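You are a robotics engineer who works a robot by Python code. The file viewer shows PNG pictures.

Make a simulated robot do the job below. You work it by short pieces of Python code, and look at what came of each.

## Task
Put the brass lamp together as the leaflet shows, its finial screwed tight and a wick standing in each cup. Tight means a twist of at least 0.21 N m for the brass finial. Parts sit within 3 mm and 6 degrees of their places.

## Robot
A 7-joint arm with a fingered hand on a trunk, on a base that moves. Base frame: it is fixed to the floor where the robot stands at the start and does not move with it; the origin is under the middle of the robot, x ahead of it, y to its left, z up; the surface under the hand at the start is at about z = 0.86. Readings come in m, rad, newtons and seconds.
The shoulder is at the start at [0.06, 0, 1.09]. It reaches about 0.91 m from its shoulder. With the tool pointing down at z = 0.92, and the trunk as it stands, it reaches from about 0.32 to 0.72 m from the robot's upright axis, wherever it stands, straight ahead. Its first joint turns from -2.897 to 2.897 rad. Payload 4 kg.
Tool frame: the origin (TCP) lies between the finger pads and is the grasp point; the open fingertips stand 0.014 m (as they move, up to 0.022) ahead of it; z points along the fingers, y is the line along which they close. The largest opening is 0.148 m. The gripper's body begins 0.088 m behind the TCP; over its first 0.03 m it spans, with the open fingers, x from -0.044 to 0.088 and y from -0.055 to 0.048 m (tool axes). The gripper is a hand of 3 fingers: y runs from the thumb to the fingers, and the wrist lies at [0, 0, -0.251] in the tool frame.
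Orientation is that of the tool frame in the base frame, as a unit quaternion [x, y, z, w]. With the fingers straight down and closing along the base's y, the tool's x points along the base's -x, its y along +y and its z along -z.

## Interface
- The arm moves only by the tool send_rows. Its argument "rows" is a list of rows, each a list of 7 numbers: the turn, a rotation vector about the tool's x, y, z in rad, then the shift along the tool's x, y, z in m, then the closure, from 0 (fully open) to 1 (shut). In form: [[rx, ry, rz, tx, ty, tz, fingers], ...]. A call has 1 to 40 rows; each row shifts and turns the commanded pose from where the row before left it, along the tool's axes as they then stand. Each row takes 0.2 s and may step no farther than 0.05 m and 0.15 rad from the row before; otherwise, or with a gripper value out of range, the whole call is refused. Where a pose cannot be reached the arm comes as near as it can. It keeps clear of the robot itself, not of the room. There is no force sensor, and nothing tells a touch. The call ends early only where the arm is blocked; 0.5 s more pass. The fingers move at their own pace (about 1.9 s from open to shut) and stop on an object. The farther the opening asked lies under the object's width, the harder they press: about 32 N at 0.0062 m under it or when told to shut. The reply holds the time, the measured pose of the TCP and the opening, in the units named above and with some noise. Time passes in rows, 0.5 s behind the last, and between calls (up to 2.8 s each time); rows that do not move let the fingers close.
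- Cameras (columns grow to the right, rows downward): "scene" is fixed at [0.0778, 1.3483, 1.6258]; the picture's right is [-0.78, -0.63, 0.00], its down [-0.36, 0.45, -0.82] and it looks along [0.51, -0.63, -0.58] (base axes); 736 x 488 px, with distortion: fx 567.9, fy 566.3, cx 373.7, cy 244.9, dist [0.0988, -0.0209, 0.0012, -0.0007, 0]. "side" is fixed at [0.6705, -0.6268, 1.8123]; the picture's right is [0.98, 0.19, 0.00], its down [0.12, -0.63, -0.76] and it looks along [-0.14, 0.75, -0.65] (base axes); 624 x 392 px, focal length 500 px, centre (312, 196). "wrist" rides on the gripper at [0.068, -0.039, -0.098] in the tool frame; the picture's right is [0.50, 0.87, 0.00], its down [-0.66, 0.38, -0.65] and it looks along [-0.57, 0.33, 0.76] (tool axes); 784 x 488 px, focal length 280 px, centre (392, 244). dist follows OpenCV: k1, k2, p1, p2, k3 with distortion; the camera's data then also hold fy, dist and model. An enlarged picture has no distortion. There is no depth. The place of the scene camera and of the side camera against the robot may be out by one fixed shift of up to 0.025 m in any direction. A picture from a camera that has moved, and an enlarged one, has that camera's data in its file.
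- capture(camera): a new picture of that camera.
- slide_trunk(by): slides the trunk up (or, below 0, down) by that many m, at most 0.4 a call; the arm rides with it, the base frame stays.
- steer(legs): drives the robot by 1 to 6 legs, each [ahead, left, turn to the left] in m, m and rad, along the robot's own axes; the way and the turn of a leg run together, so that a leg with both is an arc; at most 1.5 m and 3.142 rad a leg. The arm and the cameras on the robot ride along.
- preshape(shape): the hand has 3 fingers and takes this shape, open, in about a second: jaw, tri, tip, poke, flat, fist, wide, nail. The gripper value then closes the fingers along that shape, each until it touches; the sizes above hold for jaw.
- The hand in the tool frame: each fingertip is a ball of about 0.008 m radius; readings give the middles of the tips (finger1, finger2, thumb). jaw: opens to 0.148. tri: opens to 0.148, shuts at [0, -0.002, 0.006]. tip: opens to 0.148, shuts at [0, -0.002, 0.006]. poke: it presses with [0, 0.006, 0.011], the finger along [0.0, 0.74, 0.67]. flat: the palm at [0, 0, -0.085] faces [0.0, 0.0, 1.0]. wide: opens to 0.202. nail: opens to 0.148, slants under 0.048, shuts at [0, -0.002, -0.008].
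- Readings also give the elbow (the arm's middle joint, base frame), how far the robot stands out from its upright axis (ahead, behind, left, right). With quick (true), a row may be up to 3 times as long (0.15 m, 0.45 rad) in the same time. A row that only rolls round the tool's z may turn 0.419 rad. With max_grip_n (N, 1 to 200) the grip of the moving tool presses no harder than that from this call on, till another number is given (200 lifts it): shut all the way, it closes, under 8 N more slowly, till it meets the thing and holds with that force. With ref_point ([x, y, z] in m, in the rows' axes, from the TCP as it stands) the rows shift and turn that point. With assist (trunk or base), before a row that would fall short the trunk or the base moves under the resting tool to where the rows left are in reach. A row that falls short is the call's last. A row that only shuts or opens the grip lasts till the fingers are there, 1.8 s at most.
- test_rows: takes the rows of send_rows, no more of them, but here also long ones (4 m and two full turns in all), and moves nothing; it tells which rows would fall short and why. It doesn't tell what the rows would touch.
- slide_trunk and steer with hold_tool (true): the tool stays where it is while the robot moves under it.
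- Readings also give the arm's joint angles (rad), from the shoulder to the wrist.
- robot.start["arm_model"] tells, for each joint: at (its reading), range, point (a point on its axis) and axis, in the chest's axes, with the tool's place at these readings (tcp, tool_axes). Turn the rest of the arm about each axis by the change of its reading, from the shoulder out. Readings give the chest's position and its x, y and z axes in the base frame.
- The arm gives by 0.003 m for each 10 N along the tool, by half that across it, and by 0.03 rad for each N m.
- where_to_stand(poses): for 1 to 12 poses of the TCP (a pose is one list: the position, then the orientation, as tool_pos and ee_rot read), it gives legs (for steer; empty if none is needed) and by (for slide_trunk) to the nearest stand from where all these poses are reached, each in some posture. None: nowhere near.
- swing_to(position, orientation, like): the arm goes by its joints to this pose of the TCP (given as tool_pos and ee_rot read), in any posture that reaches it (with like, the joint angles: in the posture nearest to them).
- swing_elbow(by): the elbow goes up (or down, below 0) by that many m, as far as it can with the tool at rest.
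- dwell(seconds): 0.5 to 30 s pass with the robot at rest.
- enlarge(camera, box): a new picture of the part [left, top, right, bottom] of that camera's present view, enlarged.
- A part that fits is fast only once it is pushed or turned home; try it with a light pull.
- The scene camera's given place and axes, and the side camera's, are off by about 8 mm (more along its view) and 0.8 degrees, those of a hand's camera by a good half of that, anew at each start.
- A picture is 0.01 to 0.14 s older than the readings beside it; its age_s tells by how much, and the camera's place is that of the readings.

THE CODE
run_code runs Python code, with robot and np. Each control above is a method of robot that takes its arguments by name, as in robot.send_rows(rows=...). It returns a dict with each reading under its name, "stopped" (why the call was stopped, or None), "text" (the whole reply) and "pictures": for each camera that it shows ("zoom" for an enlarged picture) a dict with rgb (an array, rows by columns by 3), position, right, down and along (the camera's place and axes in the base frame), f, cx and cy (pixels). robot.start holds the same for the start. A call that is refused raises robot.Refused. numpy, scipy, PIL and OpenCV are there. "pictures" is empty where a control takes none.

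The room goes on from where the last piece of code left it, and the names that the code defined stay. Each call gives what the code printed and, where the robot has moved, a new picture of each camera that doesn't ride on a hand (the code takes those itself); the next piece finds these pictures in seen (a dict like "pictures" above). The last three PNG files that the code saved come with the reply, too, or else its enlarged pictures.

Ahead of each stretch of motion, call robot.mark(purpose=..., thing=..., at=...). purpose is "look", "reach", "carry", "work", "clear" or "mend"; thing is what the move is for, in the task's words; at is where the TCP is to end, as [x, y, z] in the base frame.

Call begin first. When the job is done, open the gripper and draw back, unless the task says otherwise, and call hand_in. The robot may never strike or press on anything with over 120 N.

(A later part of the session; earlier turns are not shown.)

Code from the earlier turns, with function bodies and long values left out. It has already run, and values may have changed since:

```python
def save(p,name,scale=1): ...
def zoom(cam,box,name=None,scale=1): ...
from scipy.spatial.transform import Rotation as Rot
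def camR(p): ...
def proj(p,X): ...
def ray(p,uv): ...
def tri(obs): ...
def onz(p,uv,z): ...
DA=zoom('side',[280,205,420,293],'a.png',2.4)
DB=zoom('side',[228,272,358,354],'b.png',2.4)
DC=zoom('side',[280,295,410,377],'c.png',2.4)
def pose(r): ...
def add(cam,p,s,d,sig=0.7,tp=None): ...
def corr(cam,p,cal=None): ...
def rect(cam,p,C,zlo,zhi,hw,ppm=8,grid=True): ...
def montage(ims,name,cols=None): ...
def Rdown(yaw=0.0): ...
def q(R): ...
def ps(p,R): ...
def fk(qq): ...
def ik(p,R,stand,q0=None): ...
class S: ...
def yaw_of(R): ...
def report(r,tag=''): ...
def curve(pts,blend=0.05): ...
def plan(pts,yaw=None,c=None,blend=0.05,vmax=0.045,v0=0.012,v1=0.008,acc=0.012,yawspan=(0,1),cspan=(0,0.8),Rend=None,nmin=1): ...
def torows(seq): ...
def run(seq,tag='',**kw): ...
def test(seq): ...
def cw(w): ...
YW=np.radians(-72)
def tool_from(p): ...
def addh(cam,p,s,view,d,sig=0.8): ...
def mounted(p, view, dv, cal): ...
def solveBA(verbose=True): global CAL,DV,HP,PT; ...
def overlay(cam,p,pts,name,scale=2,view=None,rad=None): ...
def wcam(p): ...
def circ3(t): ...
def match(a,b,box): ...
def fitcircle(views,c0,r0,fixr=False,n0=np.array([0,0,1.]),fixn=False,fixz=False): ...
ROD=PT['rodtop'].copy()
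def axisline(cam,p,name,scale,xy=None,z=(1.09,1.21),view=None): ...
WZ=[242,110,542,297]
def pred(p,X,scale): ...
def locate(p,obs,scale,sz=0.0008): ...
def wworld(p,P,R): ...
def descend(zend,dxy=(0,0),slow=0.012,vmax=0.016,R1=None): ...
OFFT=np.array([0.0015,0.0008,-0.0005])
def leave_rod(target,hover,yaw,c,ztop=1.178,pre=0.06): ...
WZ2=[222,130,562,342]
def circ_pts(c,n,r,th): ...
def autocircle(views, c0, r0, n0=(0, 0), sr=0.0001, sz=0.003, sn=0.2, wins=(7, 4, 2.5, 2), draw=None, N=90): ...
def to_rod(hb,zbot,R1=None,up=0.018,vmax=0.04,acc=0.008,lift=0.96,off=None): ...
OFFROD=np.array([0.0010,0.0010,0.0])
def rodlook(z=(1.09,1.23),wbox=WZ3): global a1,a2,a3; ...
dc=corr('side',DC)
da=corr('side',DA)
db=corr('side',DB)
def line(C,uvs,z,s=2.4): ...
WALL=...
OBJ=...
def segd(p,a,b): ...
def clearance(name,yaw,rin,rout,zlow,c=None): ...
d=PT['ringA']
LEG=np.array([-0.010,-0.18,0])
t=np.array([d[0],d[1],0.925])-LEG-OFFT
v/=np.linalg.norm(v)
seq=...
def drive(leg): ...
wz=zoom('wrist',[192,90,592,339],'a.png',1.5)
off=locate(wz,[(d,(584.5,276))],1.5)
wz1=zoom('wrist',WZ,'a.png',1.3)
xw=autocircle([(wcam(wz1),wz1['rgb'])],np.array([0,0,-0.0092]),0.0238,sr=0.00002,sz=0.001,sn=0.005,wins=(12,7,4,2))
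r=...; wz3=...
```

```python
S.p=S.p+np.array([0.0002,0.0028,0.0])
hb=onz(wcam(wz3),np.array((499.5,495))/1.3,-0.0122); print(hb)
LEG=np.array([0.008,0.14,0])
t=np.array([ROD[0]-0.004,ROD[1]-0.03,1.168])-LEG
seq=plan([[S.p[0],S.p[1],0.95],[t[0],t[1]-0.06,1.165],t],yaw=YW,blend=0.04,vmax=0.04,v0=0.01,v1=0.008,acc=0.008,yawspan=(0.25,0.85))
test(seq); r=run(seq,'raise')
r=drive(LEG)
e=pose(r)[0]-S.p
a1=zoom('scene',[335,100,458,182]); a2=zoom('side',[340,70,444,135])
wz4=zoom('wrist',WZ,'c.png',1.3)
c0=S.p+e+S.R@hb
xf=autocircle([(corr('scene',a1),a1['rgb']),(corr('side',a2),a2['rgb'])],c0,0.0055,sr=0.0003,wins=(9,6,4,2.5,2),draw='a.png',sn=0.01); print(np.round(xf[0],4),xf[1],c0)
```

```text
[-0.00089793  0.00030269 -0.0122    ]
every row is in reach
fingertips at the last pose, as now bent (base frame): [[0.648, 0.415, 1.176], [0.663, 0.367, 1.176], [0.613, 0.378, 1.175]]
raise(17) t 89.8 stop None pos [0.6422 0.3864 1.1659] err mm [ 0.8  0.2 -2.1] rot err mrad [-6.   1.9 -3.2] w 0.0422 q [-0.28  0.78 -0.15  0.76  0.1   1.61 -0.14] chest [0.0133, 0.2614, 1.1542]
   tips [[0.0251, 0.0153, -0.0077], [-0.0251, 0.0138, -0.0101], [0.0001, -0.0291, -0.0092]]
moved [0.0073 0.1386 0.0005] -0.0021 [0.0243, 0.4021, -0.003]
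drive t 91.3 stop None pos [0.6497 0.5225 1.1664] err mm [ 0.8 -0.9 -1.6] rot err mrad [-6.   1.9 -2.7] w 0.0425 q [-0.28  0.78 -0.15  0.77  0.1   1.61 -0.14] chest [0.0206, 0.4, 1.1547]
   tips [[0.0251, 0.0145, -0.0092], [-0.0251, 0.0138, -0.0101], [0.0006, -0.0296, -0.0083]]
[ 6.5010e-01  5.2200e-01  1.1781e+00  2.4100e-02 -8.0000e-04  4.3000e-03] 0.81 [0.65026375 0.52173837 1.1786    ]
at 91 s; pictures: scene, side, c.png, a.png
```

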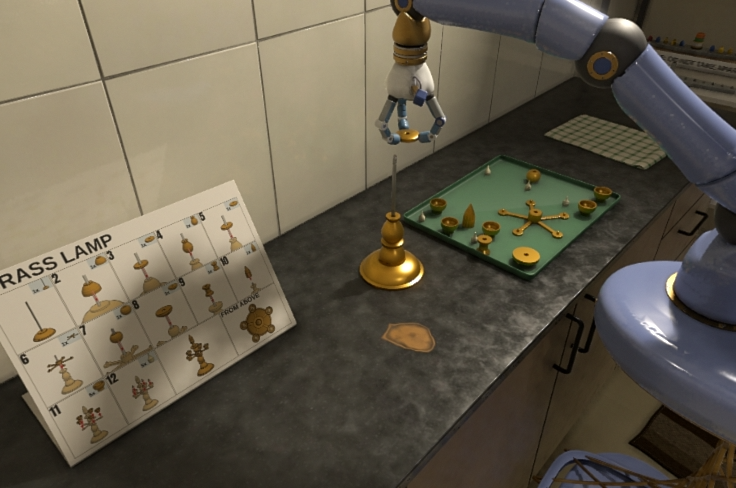

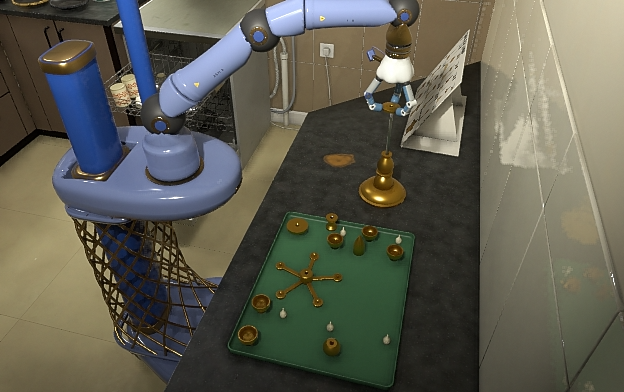

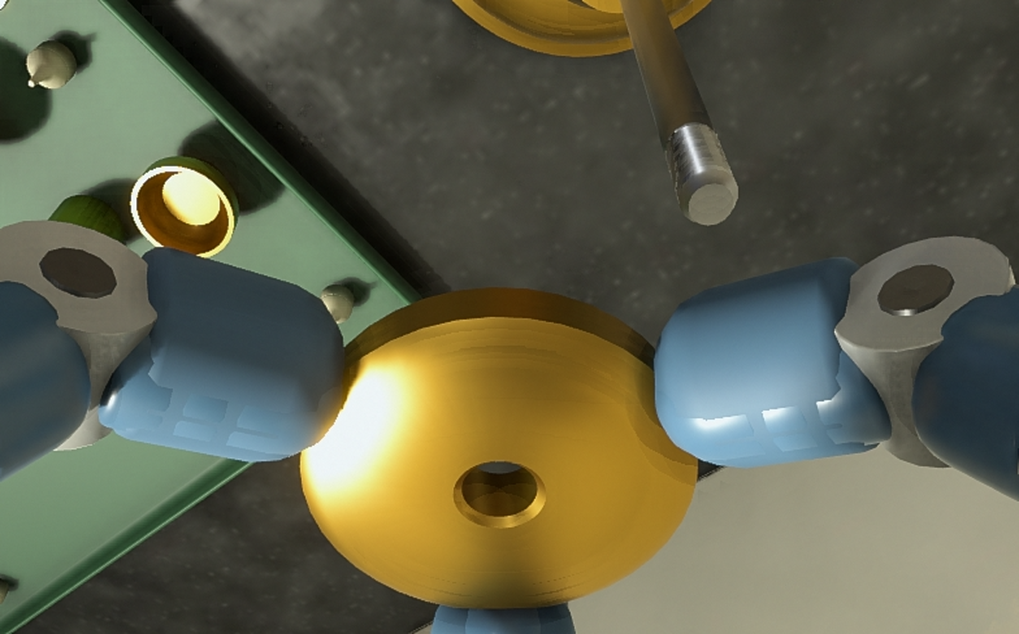

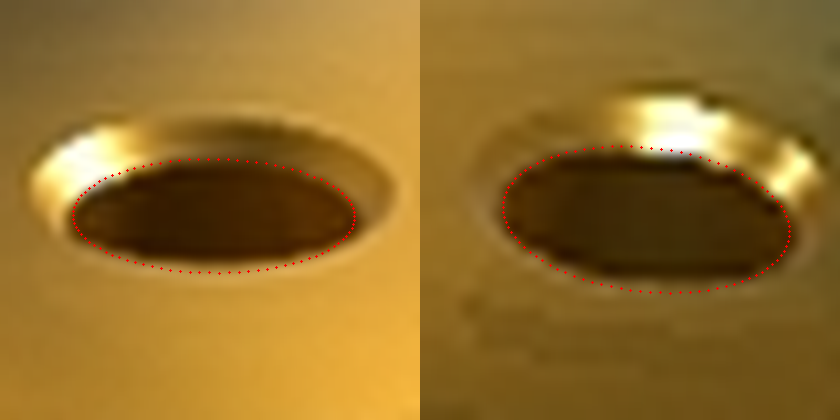

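```python
rt=onz(wcam(wz4),np.array((709,204))/1.3,0.022); print('wrist says',S.R@(rt-hb),'fixed say',ROD-xf[0][:3])
dxy=ROD[:2]-xf[0][:2]
t=np.array([S.p[0]+dxy[0],S.p[1]+dxy[1],1.1515])
r=run(plan([[t[0],t[1]-0.003,S.p[2]-0.002],t],blend=0.012,vmax=0.016,v0=0.006,v1=0.004,acc=0.004),'over rod')
def holecheck(ztop,r0=0.0043,dz=-0.0005,wins=(7,5,3,2),draw='a.png',sn=0.01):
    global a1,a2
    a1=zoom('scene',[335,100,458,182]); a2=zoom('side',[340,70,444,135])
    xf=autocircle([(corr('scene',a1),a1['rgb']),(corr('side',a2),a2['rgb'])],[ROD[0],ROD[1],ztop+dz],r0,sr=0.0001,wins=wins,draw=draw,sn=sn)
    e=xf[0][:2]-ROD[:2]; print('off axis mm',np.round(e*1000,1),'z',round(xf[0][2],4),'tilt',np.round(xf[0][3:5],3),'r',round(xf[0][5],4),'inl',xf[1]); return e,xf
e,xf=holecheck(S.p[2]+0.0107)
if np.linalg.norm(e)<0.0015 and xf[1]>0.6:
    r=run(descend(1.069,-e-np.array([0.0005,0.0003])),'down rod')
    if abs(pose(r)[0][2]-S.p[2])<0.0035 and r['stopped'] is None:
        robot.mark(purpose='clear',thing='ring (step 5)',at=[0.653,0.556,1.17])
        r=run([(S.p,S.R,cw(0.054))],'release',max_grip_n=14)
h1=zoom('scene',[320,165,480,272],'b.png',1.5)
```

```text
wrist says [ 0.00295433  0.03474862 -0.0342    ] fixed say [ 0.00328548  0.03416403 -0.03337286]
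over rod(5) t 92.6 stop None pos [0.6545 0.559  1.1467] err mm [ 2.3  1.4 -4.8] rot err mrad [-6.   1.9 -2.7] w 0.0425 q [-0.33  0.83 -0.14  0.72  0.1   1.6  -0.08] chest [0.0206, 0.4005, 1.1546]
   tips [[0.0251, 0.0145, -0.0092], [-0.0251, 0.0138, -0.0101], [0.0006, -0.0296, -0.0083]]
off axis mm [ 0.6 -0.5] z 1.1611 tilt [ 0.022 -0.001] r 0.0043 inl 0.86
down rod(11) t 95.3 stop None pos [0.6526 0.5575 1.0657] err mm [ 1.4 -0.3 -3.3] rot err mrad [-6.   1.9 -2.7] w 0.0427 q [-0.34  0.82 -0.13  0.99  0.09  1.34 -0.09] chest [0.0208, 0.4005, 1.1547]
   tips [[0.0242, 0.0153, -0.0086], [-0.025, 0.0152, -0.0084], [-0.0008, -0.0294, -0.0085]]
release(1) t 96.2 stop None pos [0.6523 0.5572 1.0658] err mm [ 1.1 -0.6 -3.2] rot err mrad [-6.   1.9 -2.7] w 0.0517 q [-0.34  0.82 -0.13  0.99  0.09  1.34 -0.09] chest [0.0205, 0.4004, 1.1547]
   tips [[0.0285, 0.0168, -0.0058], [-0.0305, 0.0169, -0.0055], [-0.0004, -0.0348, -0.0049]]
at 96 s; pictures: scene, side, a.png, b.png
```

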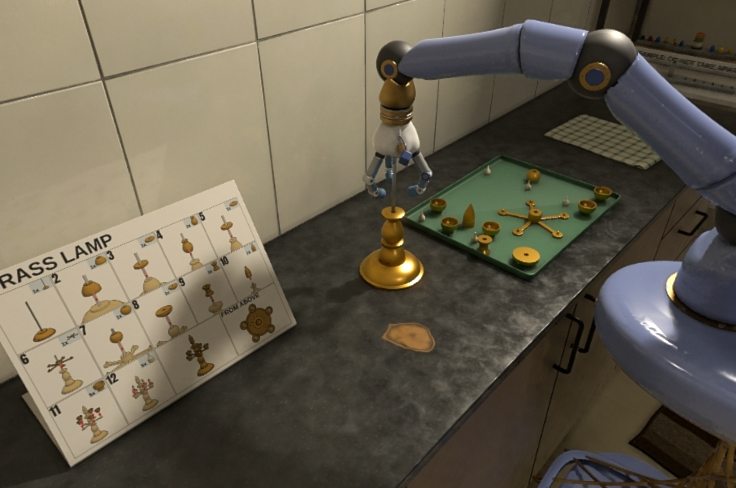

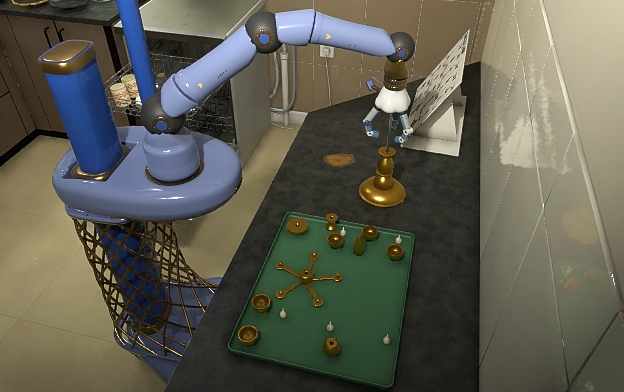

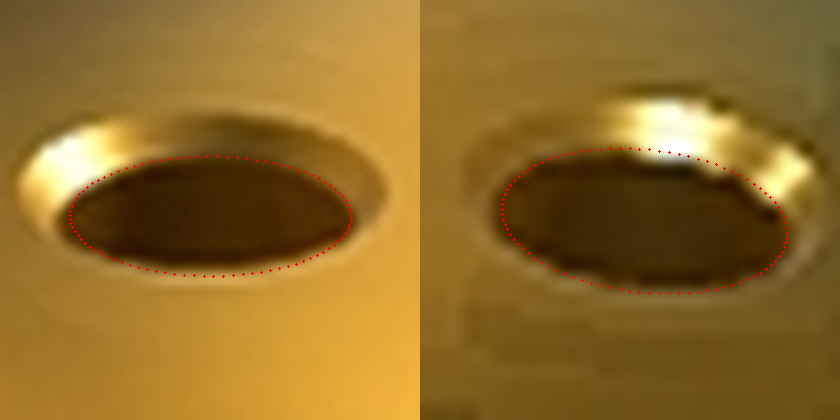

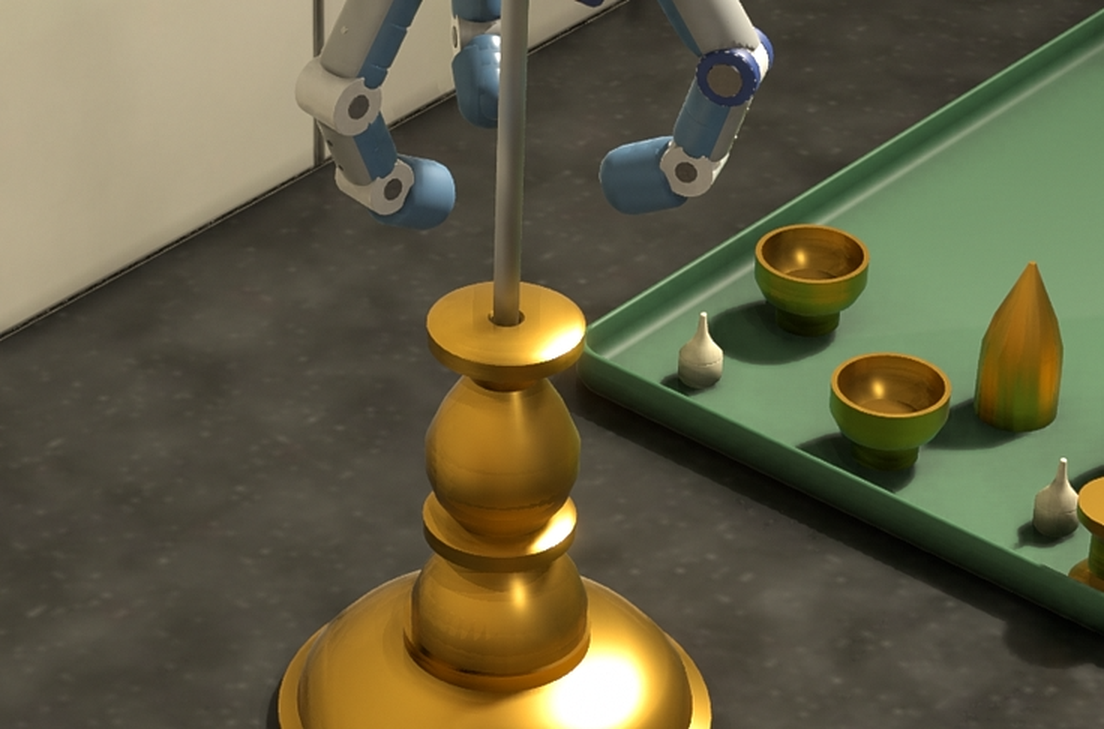

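```python
S.p=S.p+np.array([0,0,-0.0015]); OFFT=np.array([0.0012,0.0,-0.0003])
d=PT['hub']; YH=np.radians(-97.5)
seq=leave_rod(d,0.905,YH,cw(0.044),ztop=1.174)
test(seq)
robot.mark(purpose='reach',thing='spider (step 6)',at=[float(d[0]),float(d[1]),0.875])
r=run(seq,'over hub')
def centre(name,r0,box=WZ,save_='a.png',ztop=None,X=None,wins=(14,8,4,2),sn=0.004):
    # where the hand really is, from a standing part's top circle in the wrist picture
    global wz
    wz=zoom('wrist',box,save_,1.3); X=np.array(PT[name] if X is None else X,float)
    if ztop is not None: X[2]=ztop
    pr=(pose(S.last)[0]+tool_from(wz)[0])/2; c0=S.R.T@(X-pr)
    xw,inl=autocircle([(wcam(wz),wz['rgb'])],c0,r0,sr=0.00005,sz=0.001,sn=sn,wins=wins,draw='fit.png')
    act=X-S.R@xw[:3]; off=act-S.p
    print('part in tool',np.round(xw[:3]*1000,1),'r',round(xw[5],4),'inl',inl,'actual-cmd',np.round(off*1000,1),'readings-cmd',np.round((pr-S.p)*1000,1)); return off,inl
off,inl=centre('hub',0.0139)
```

```text
every row is in reach
fingertips at the last pose, as now bent (base frame): [[0.517, 0.203, 0.912], [0.509, 0.144, 0.912], [0.462, 0.181, 0.912]]
over hub(17) t 100.7 stop None pos [0.4975 0.1761 0.9066] err mm [ 0.6 -1.2  1.6] rot err mrad [-8.5  0.6 -6.4] w 0.0428 q [ 0.28  0.71 -0.26  1.78  0.26  0.68 -0.56] chest [0.0205, 0.4003, 1.1549]
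   tips [[0.0261, 0.0144, -0.0085], [-0.0258, 0.0143, -0.0078], [0.0002, -0.0296, -0.0077]]
part in tool [ 1.   0.5 13.3] r 0.0139 inl 0.93 actual-cmd [ 0.5 -0.9  1.4] readings-cmd [ 0.3 -0.5  2.2]
at 101 s; pictures: scene, side, a.png, fit.png
```

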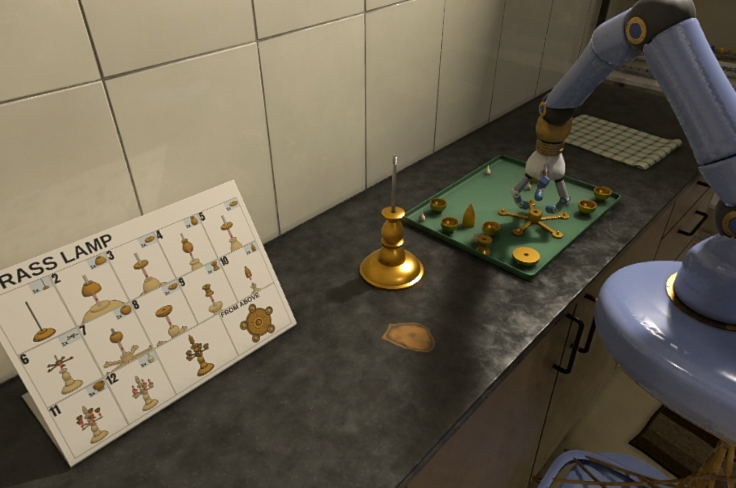

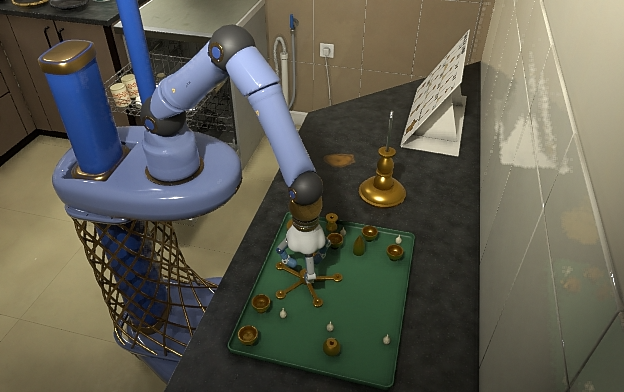

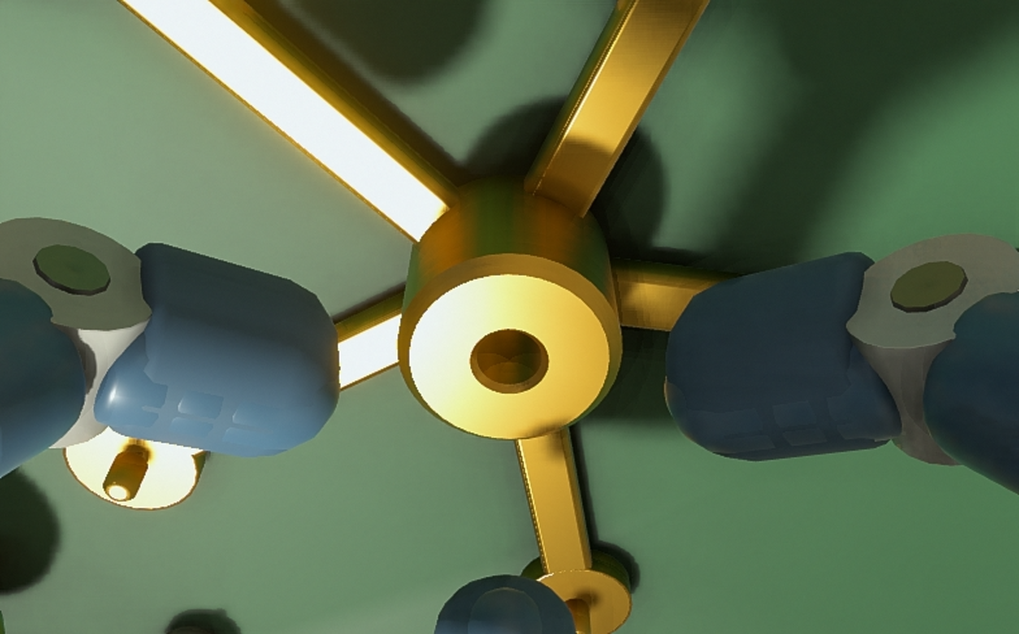

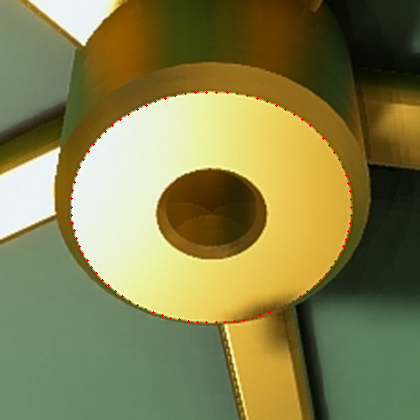

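```python
tf=tool_from(wz)[1]; print(np.round(Rot.from_matrix(tf@S.R.T).as_rotvec()*1000,1))
S.R=Rot.from_rotvec([-0.006,0.001,-0.003]).as_matrix()@S.R
r=run(plan([np.array([d[0],d[1],0.8752])-off],yaw=YH,vmax=0.012,v0=0.008,v1=0.003,acc=0.003),'down')
r=run([(S.p,S.R,cw(0.0225))],'close',max_grip_n=14)
robot.mark(purpose='carry',thing='spider (step 6)',at=[0.653,0.556,1.069])
r=run([(S.p+[0,0,z],S.R,S.c) for z in (0.003,0.009,0.018)],'lift')
def inhand(r0,z0,box=WZ2,wins=(14,8,4,2),sz=0.002,save_='b.png'):
    global wz3
    wz3=zoom('wrist',box,save_,1.3)
    xw,inl=autocircle([(wcam(wz3),wz3['rgb'])],np.array([0,0,z0]),r0,sr=0.00003,sz=sz,wins=wins,draw='fit.png')
    print('in hand centre mm',np.round(xw[:3]*1000,1),'normal',np.round(xw[3:5],3),'inl',inl); return xw,inl
xw,inl=inhand(0.0139,-0.0185)
h1=zoom('scene',[480,165,603,247],'c.png',1.5)
```

```text
[-6.7  1.3 -5.2]
down(4) t 102.0 stop None pos [0.4968 0.1775 0.8759] err mm [-0.7 -0.7  2.1] rot err mrad [0.  0.  2.1] w 0.0428 q [ 0.31  0.78 -0.23  1.78  0.28  0.62 -0.58] chest [0.0205, 0.4002, 1.1549]
   tips [[0.0261, 0.0144, -0.0085], [-0.0258, 0.0143, -0.0078], [0.0002, -0.0296, -0.0077]]
close(1) t 103.2 stop None pos [0.4967 0.1775 0.8756] err mm [-0.8 -0.7  1.8] rot err mrad [-1.3  1.5  0.8] w 0.028 q [ 0.31  0.78 -0.24  1.78  0.28  0.62 -0.58] chest [0.0206, 0.4002, 1.1548]
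   tips [[0.0177, 0.0106, -0.0092], [-0.019, 0.0104, -0.008], [0.0007, -0.0223, -0.0094]]
lift(3) t 104.4 stop None pos [0.4993 0.1771 0.893 ] err mm [ 1.8 -1.1  1.2] rot err mrad [-1.3  1.5  0.8] w 0.0269 q [ 0.3   0.74 -0.25  1.78  0.27  0.66 -0.57] chest [0.0207, 0.4002, 1.1549]
   tips [[0.0177, 0.0106, -0.0092], [-0.0182, 0.0098, -0.0078], [0.0007, -0.0223, -0.0094]]
in hand centre mm [ -0.   -0.1 -17.3] normal [0.002 0.003] inl 1.0
at 104 s; pictures: scene, side, b.png, fit.png, c.png
```

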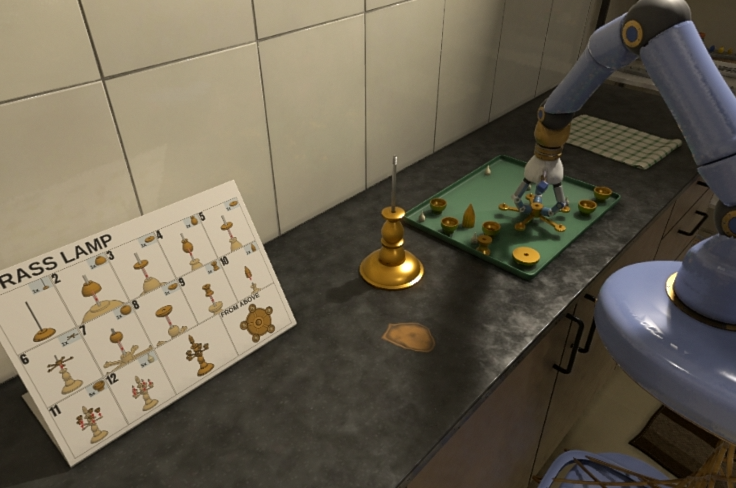

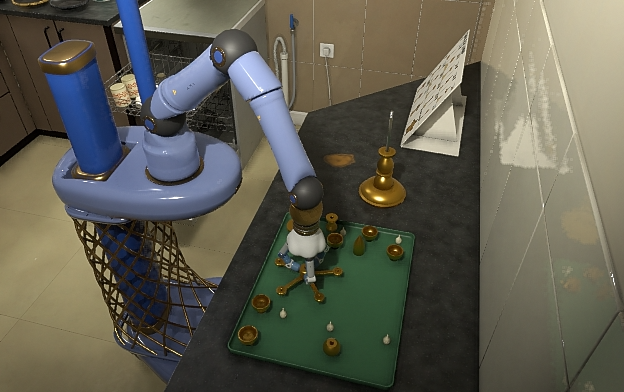

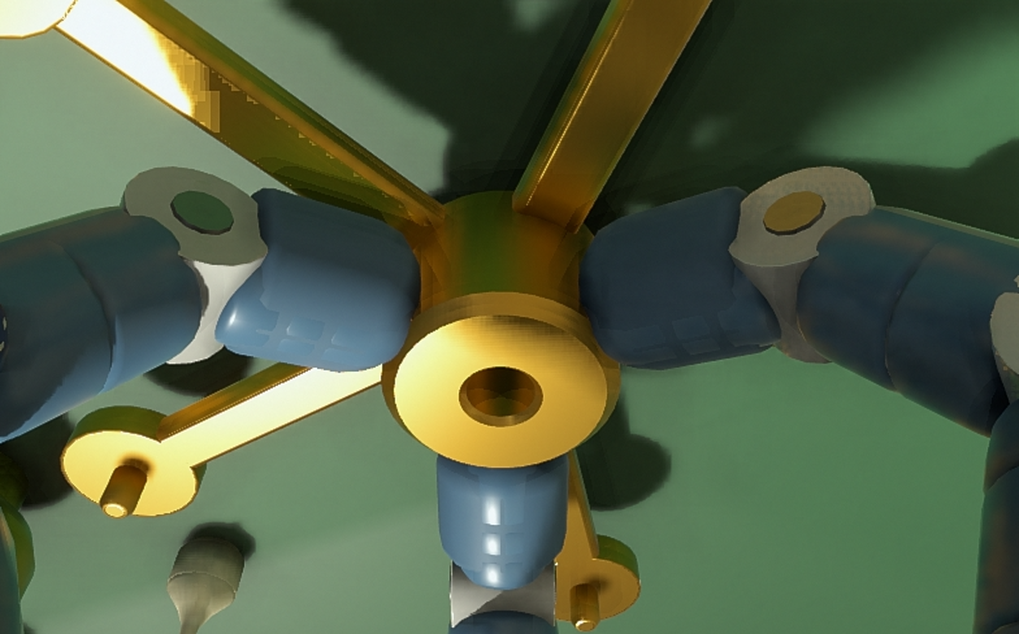

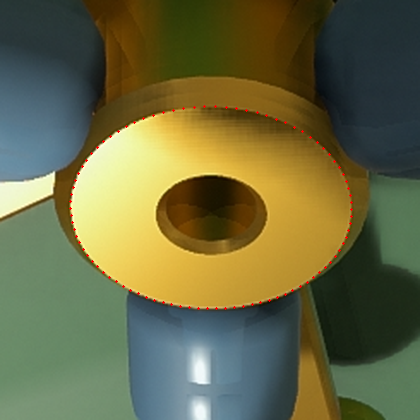

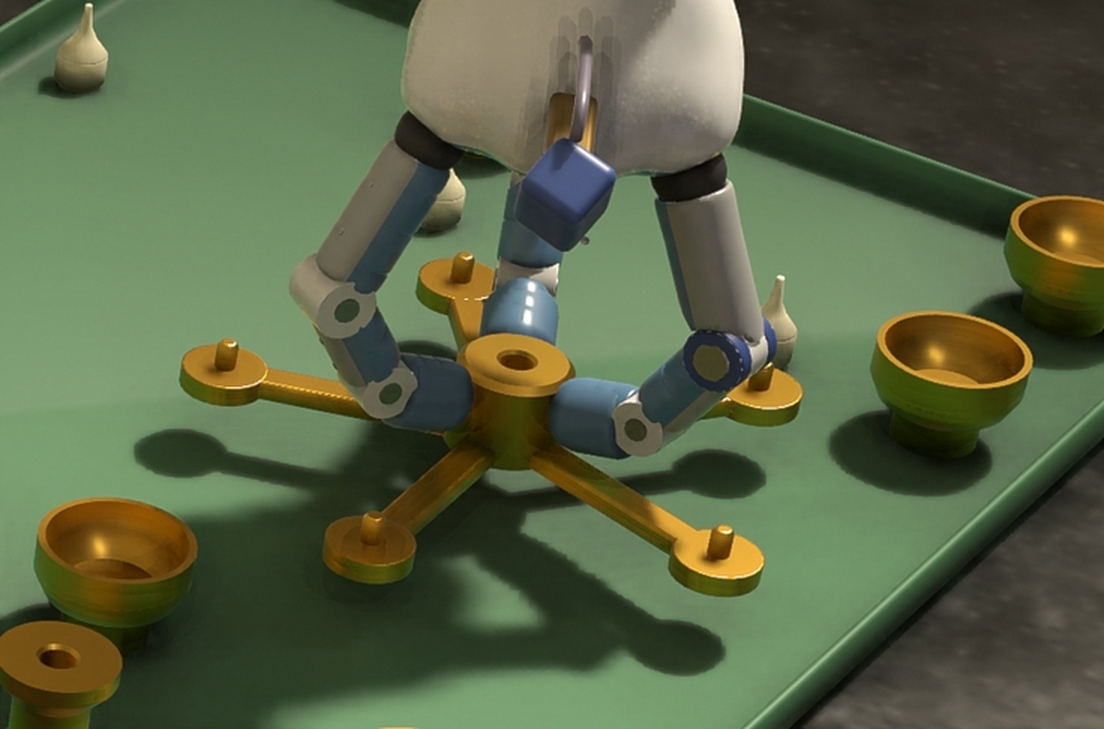

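```python
def to_rod(hb,zbot,R1=None,up=0.016,vmax=0.04,acc=0.008,lift=0.97,off=None,run_in=0.10):
    R1=Rdown(YW) if R1 is None else R1; off=OFFROD if off is None else off
    t=np.array([ROD[0],ROD[1],zbot])-R1@np.array(hb)-off
    ztop=t[2]+up
    v=t[:2]-S.p[:2]; v/=np.linalg.norm(v)
    return plan([[S.p[0],S.p[1],lift],[t[0]-v[0]*run_in,t[1]-v[1]*run_in,ztop],[t[0],t[1],ztop],t],Rend=R1,blend=[0.04,0.04,0.014],vmax=vmax,v0=0.01,v1=0.004,acc=acc,yawspan=(0.25,0.8))
OFFROD=np.array([0.0013,-0.0005,0.0])
seq=to_rod([0,0,0.0092],1.151,run_in=0.16,lift=0.99)
for s_ in seq[-10:]: print(np.round(s_[0],3),end='')
test(seq); r=run(seq,'over rod')
e,xf=holecheck(S.p[2]+0.0173,r0=0.0139,dz=0,sn=0.1)
axisline('scene',a1,'b.png',1.5)
xw,inl=inhand(0.0139,-0.0173,save_=None)
```

```text
[0.561 0.334 1.116][0.573 0.363 1.14 ][0.585 0.393 1.162][0.6   0.428 1.175][0.615 0.465 1.176][0.629 0.499 1.176][0.64  0.527 1.176][0.648 0.547 1.176][0.652 0.556 1.167][0.652 0.557 1.16 ]every row is in reach
fingertips at the last pose, as now bent (base frame): [[0.656, 0.576, 1.171], [0.667, 0.542, 1.17], [0.631, 0.549, 1.171]]
over rod(18) t 108.5 stop None pos [0.6521 0.5564 1.162 ] err mm [ 0.  -0.3  1.8] rot err mrad [ 0.4 -2.8 -3.2] w 0.0267 q [-0.3   0.82 -0.09  0.7   0.06  1.63 -0.07] chest [0.0208, 0.4004, 1.1549]
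   tips [[0.0177, 0.0106, -0.0092], [-0.0189, 0.0104, -0.008], [-0.0002, -0.021, -0.0087]]
off axis mm [-1.7  0.1] z 1.1795 tilt [0.002 0.003] r 0.0139 inl 0.87
in hand centre mm [ -0.3   0.1 -17.1] normal [ 0.002 -0.004] inl 0.88
at 108 s; pictures: scene, side, a.png, b.png, fit.png
```

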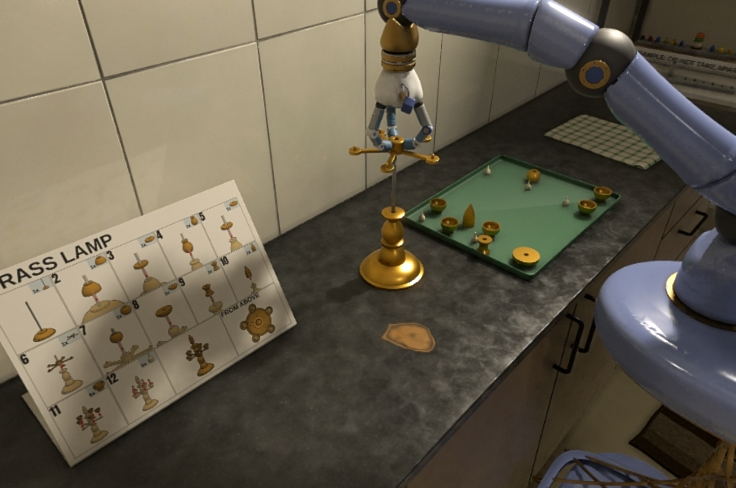

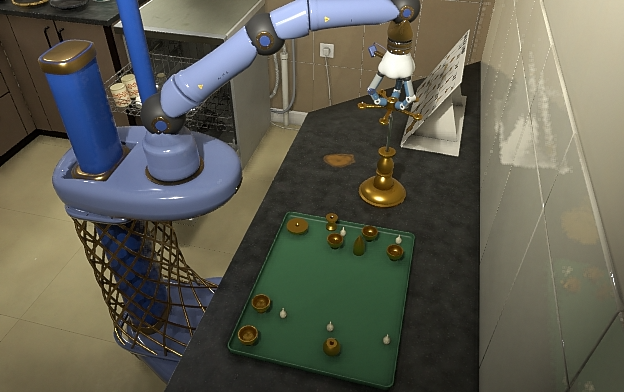

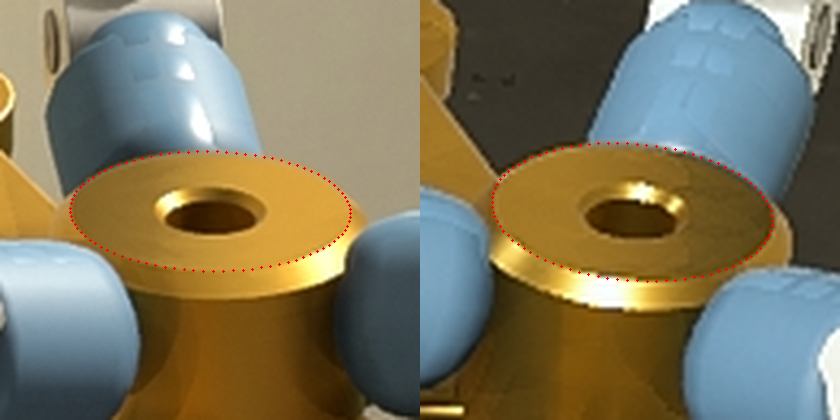

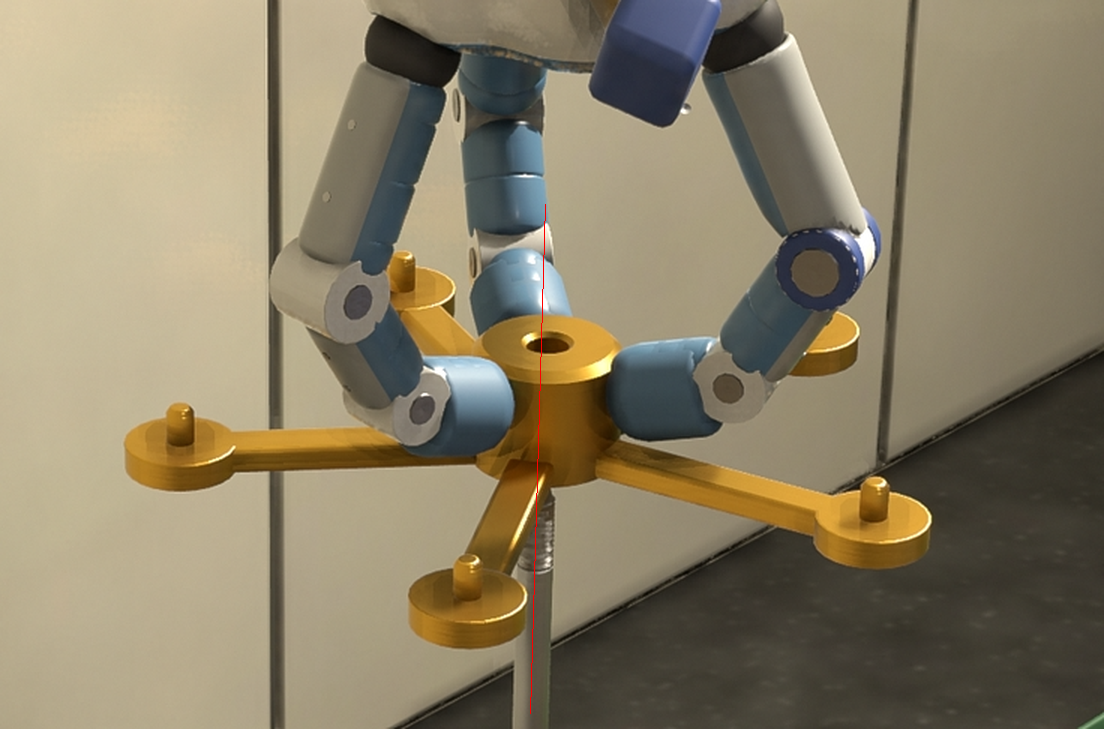

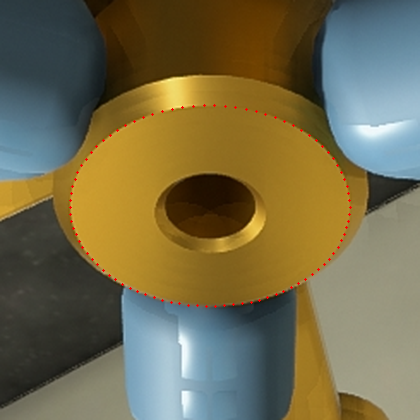

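```python
r=run(descend(1.0665,(0.0012,-0.0002),slow=0.016),'down rod')
xw,inl=inhand(0.0139,-0.0173,save_='a.png')
if abs(pose(r)[0][2]-S.p[2])<0.0035 and r['stopped'] is None and abs(xw[2]+0.0173)<0.003:
    robot.mark(purpose='clear',thing='spider (step 6)',at=[0.653,0.556,1.17])
    r=run([(S.p,S.R,cw(0.047))],'release')
h1=zoom('scene',[320,165,480,272],'b.png',1.5)
```

```text
down rod(13) t 111.5 stop None pos [0.6547 0.5552 1.0698] err mm [ 1.4 -1.3  3.3] rot err mrad [ 0.4 -2.8 -0.4] w 0.0265 q [-0.33  0.82 -0.13  0.99  0.1   1.34 -0.1 ] chest [0.0207, 0.4005, 1.1543]
   tips [[0.0179, 0.0111, -0.0078], [-0.0185, 0.0096, -0.0076], [-0.0002, -0.021, -0.0087]]
in hand centre mm [ -0.1   0.2 -17. ] normal [-0.    -0.004] inl 0.79
release(1) t 112.6 stop None pos [0.6551 0.5554 1.0695] err mm [ 1.8 -1.1  3. ] rot err mrad [ 0.4 -2.8 -3.2] w 0.0476 q [-0.33  0.82 -0.13  0.98  0.1   1.34 -0.1 ] chest [0.0205, 0.4004, 1.1543]
   tips [[0.0265, 0.0153, -0.0082], [-0.0266, 0.0157, -0.0079], [0.0001, -0.031, -0.0086]]
at 113 s; pictures: scene, side, a.png, fit.png, b.png
```

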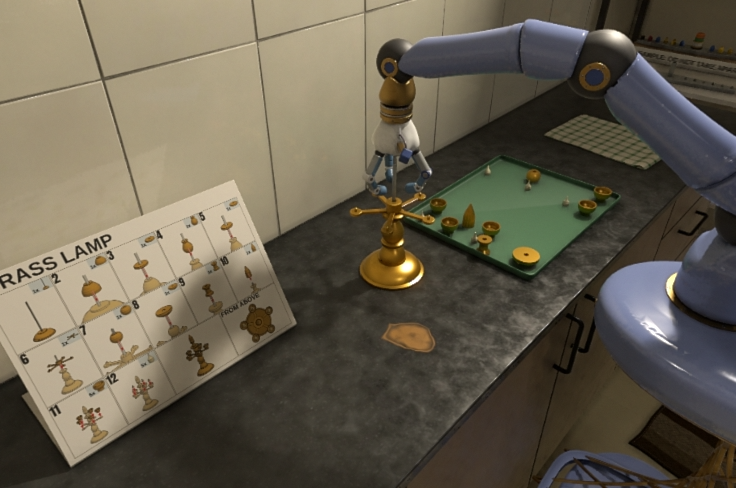

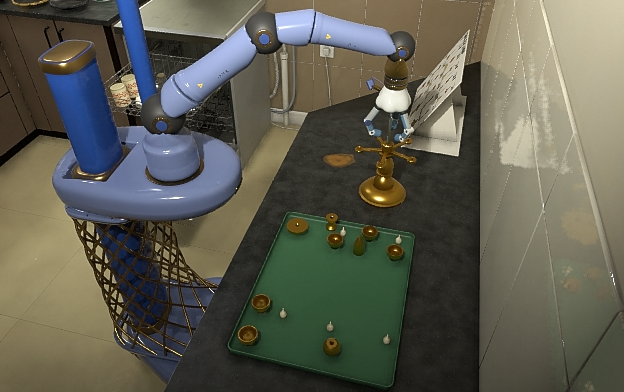

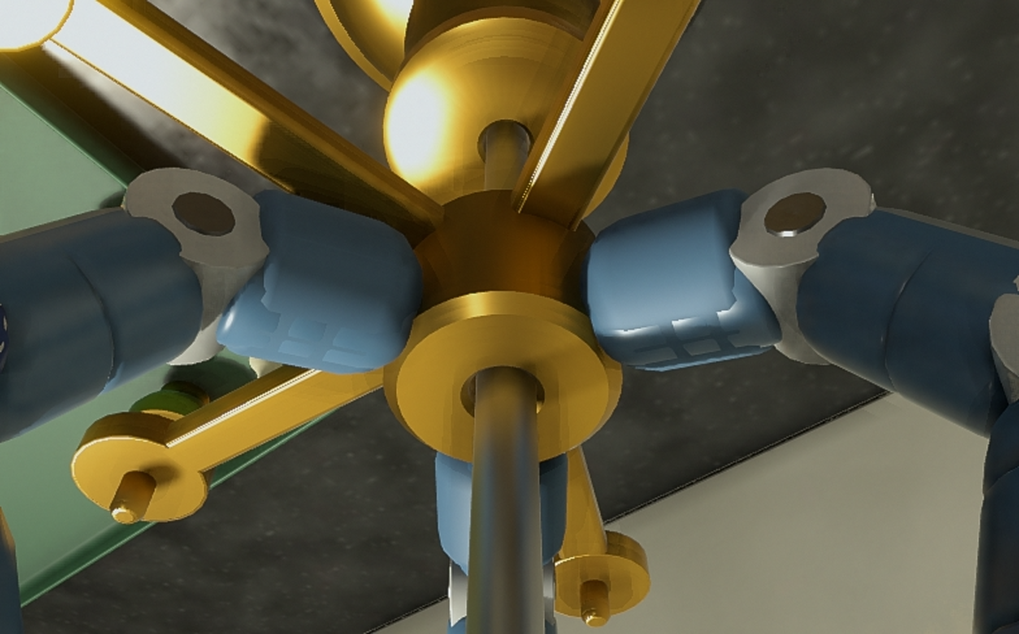

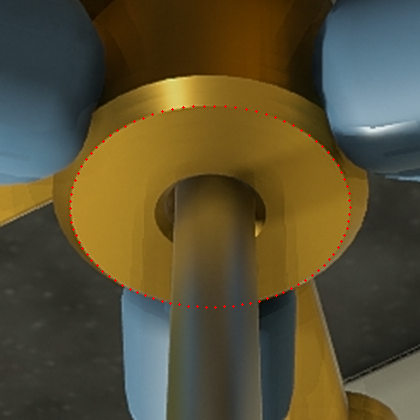

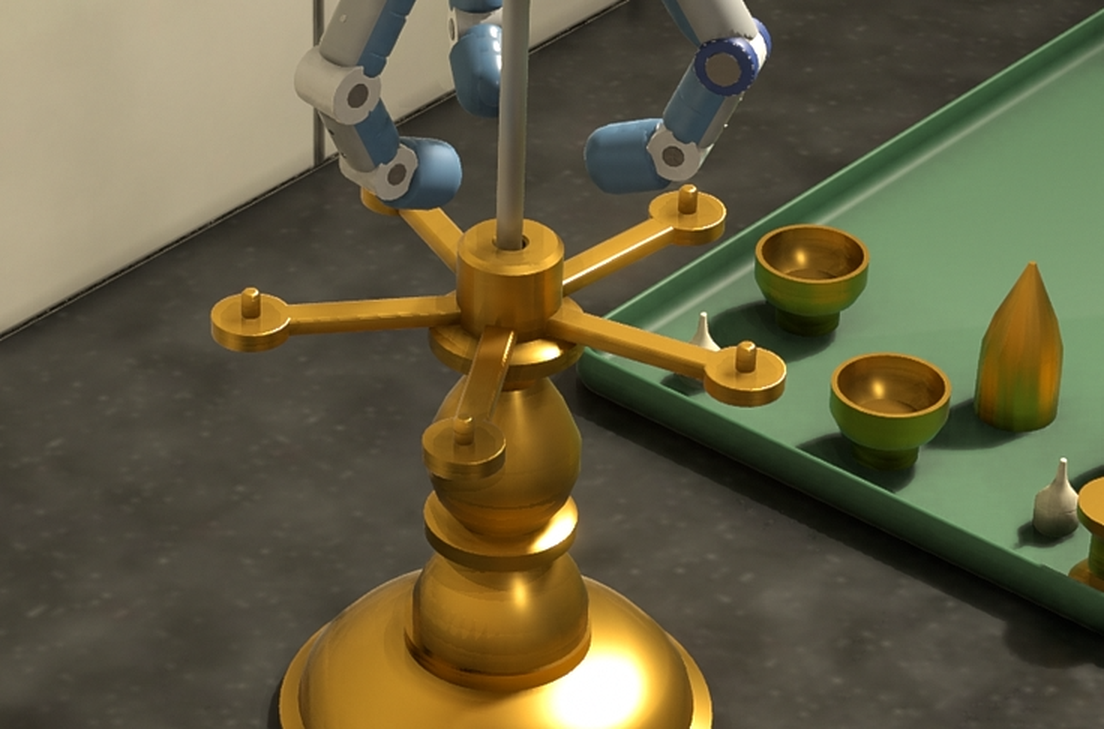

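```python
for k in ['hub']+['pin'+k for k in '12345']: OBJ.pop(k,None)
S.p=S.p+np.array([0,0,0.0018]); OFFT=np.array([0.0005,-0.0005,0.0])
def bestyaw(name,rin,rout,zlow,lo=-130,hi=-10,pref=-72,need=10):
    best=None
    for y in range(lo,hi+1,2):
        c=clearance(name,np.radians(y),rin,rout,zlow); sc=min(c[0][0],need)-abs(y-pref)*0.02
        if best is None or sc>best[0]: best=(sc,y,c)
    print(name,'yaw',best[1],best[2]); return np.radians(best[1])
d=PT['ball']; Y=bestyaw('ball',0.031,0.056,0.87)
seq=leave_rod(d,0.908,Y,cw(0.047),ztop=1.174)
test(seq)
robot.mark(purpose='reach',thing='ball (step 7)',at=[float(d[0]),float(d[1]),0.872])
r=run(seq,'over ball')
off,inl=centre('ball',0.0110)
```

```text
ball yaw -76 [(8.2, 'wickD'), (8.9, 'near')]
every row is in reach
fingertips at the last pose, as now bent (base frame): [[0.6, 0.021, 0.916], [0.614, -0.031, 0.916], [0.562, -0.016, 0.916]]
over ball(20) t 117.1 stop None pos [ 0.5939 -0.009   0.9086] err mm [ 2.5 -1.   0.6] rot err mrad [ 1.6 -1.2  2.3] w 0.0477 q [ 0.63  1.3  -0.14  0.54  0.15  1.31 -0.96] chest [0.0204, 0.4003, 1.1543]
   tips [[0.0266, 0.0154, -0.0074], [-0.0266, 0.0157, -0.0079], [-0.0003, -0.0319, -0.0077]]
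part in tool [ 0.9 -0.4 12.2] r 0.011 inl 0.8 actual-cmd [ 1.1 -1.3  1.2] readings-cmd [ 1.4 -1.3  1.3]
at 117 s; pictures: scene, side, a.png, fit.png
```

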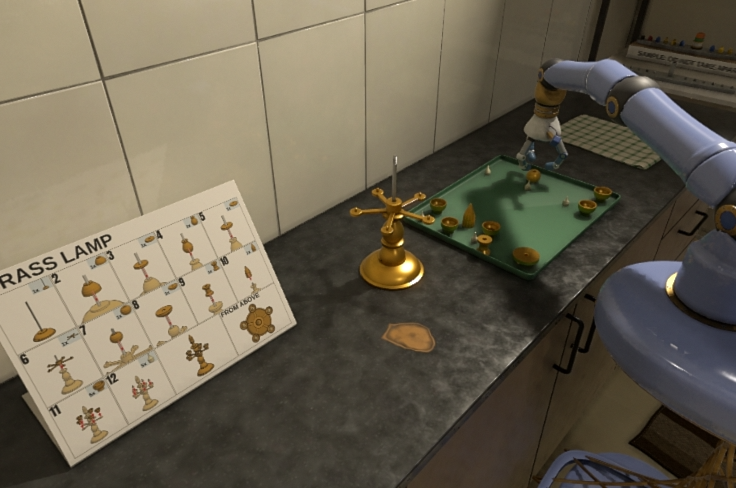

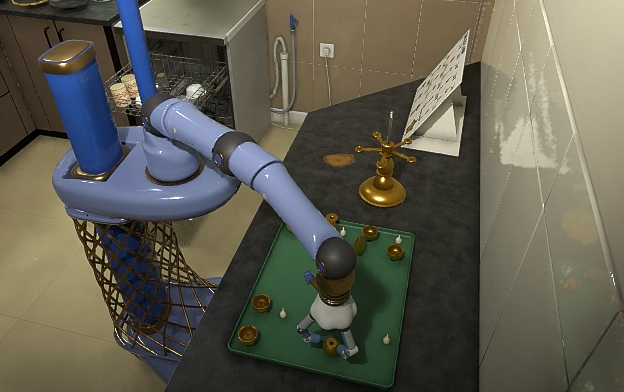

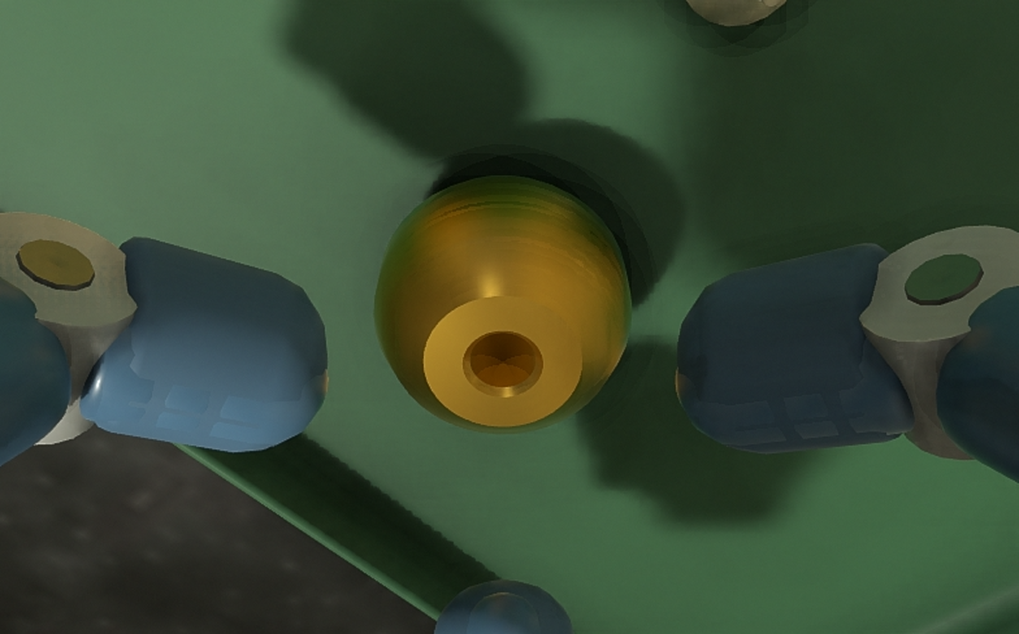

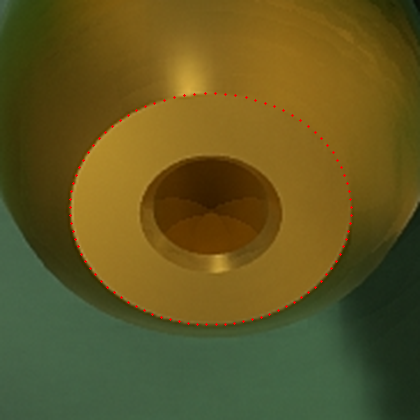

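```python
r=run(plan([np.array([d[0],d[1],0.8717])-off],vmax=0.012,v0=0.008,v1=0.003,acc=0.003),'down')
r=run([(S.p,S.R,cw(0.0285))],'close',max_grip_n=10)
robot.mark(purpose='carry',thing='ball (step 7)',at=[0.653,0.556,1.067])
r=run([(S.p+[0,0,z],S.R,S.c) for z in (0.003,0.009,0.018)],'lift')
xw,inl=inhand(0.011,-0.0253)
```

```text
down(5) t 118.5 stop None pos [ 0.5927 -0.0083  0.8708] err mm [ 1.9 -1.1  0.3] rot err mrad [ 1.6 -1.2  2.3] w 0.0477 q [ 0.64  1.35 -0.14  0.55  0.15  1.24 -0.96] chest [0.0206, 0.4002, 1.1543]
   tips [[0.0266, 0.0154, -0.0074], [-0.0266, 0.0157, -0.0079], [-0.0003, -0.0319, -0.0077]]
close(1) t 119.7 stop None pos [ 0.5918 -0.0076  0.8704] err mm [ 1.  -0.4 -0.1] rot err mrad [ 1.6 -1.2  2.3] w 0.0341 q [ 0.64  1.35 -0.14  0.55  0.15  1.24 -0.96] chest [0.0206, 0.4001, 1.1543]
   tips [[0.0208, 0.0123, -0.0087], [-0.0215, 0.0122, -0.0089], [-0.0004, -0.0242, -0.0089]]
lift(3) t 120.8 stop None pos [ 0.5927 -0.0073  0.8887] err mm [ 1.9 -0.1  0.2] rot err mrad [ 1.9 -4.   2.3] w 0.0328 q [ 0.63  1.32 -0.14  0.57  0.15  1.26 -0.96] chest [0.0207, 0.4001, 1.1543]
   tips [[0.022, 0.0118, -0.0075], [-0.0206, 0.0119, -0.0087], [0.0005, -0.0233, -0.0093]]
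in hand centre mm [ -0.2   1.7 -26.1] normal [0.001 0.001] inl 0.9
at 121 s; pictures: scene, side, b.png, fit.png
```

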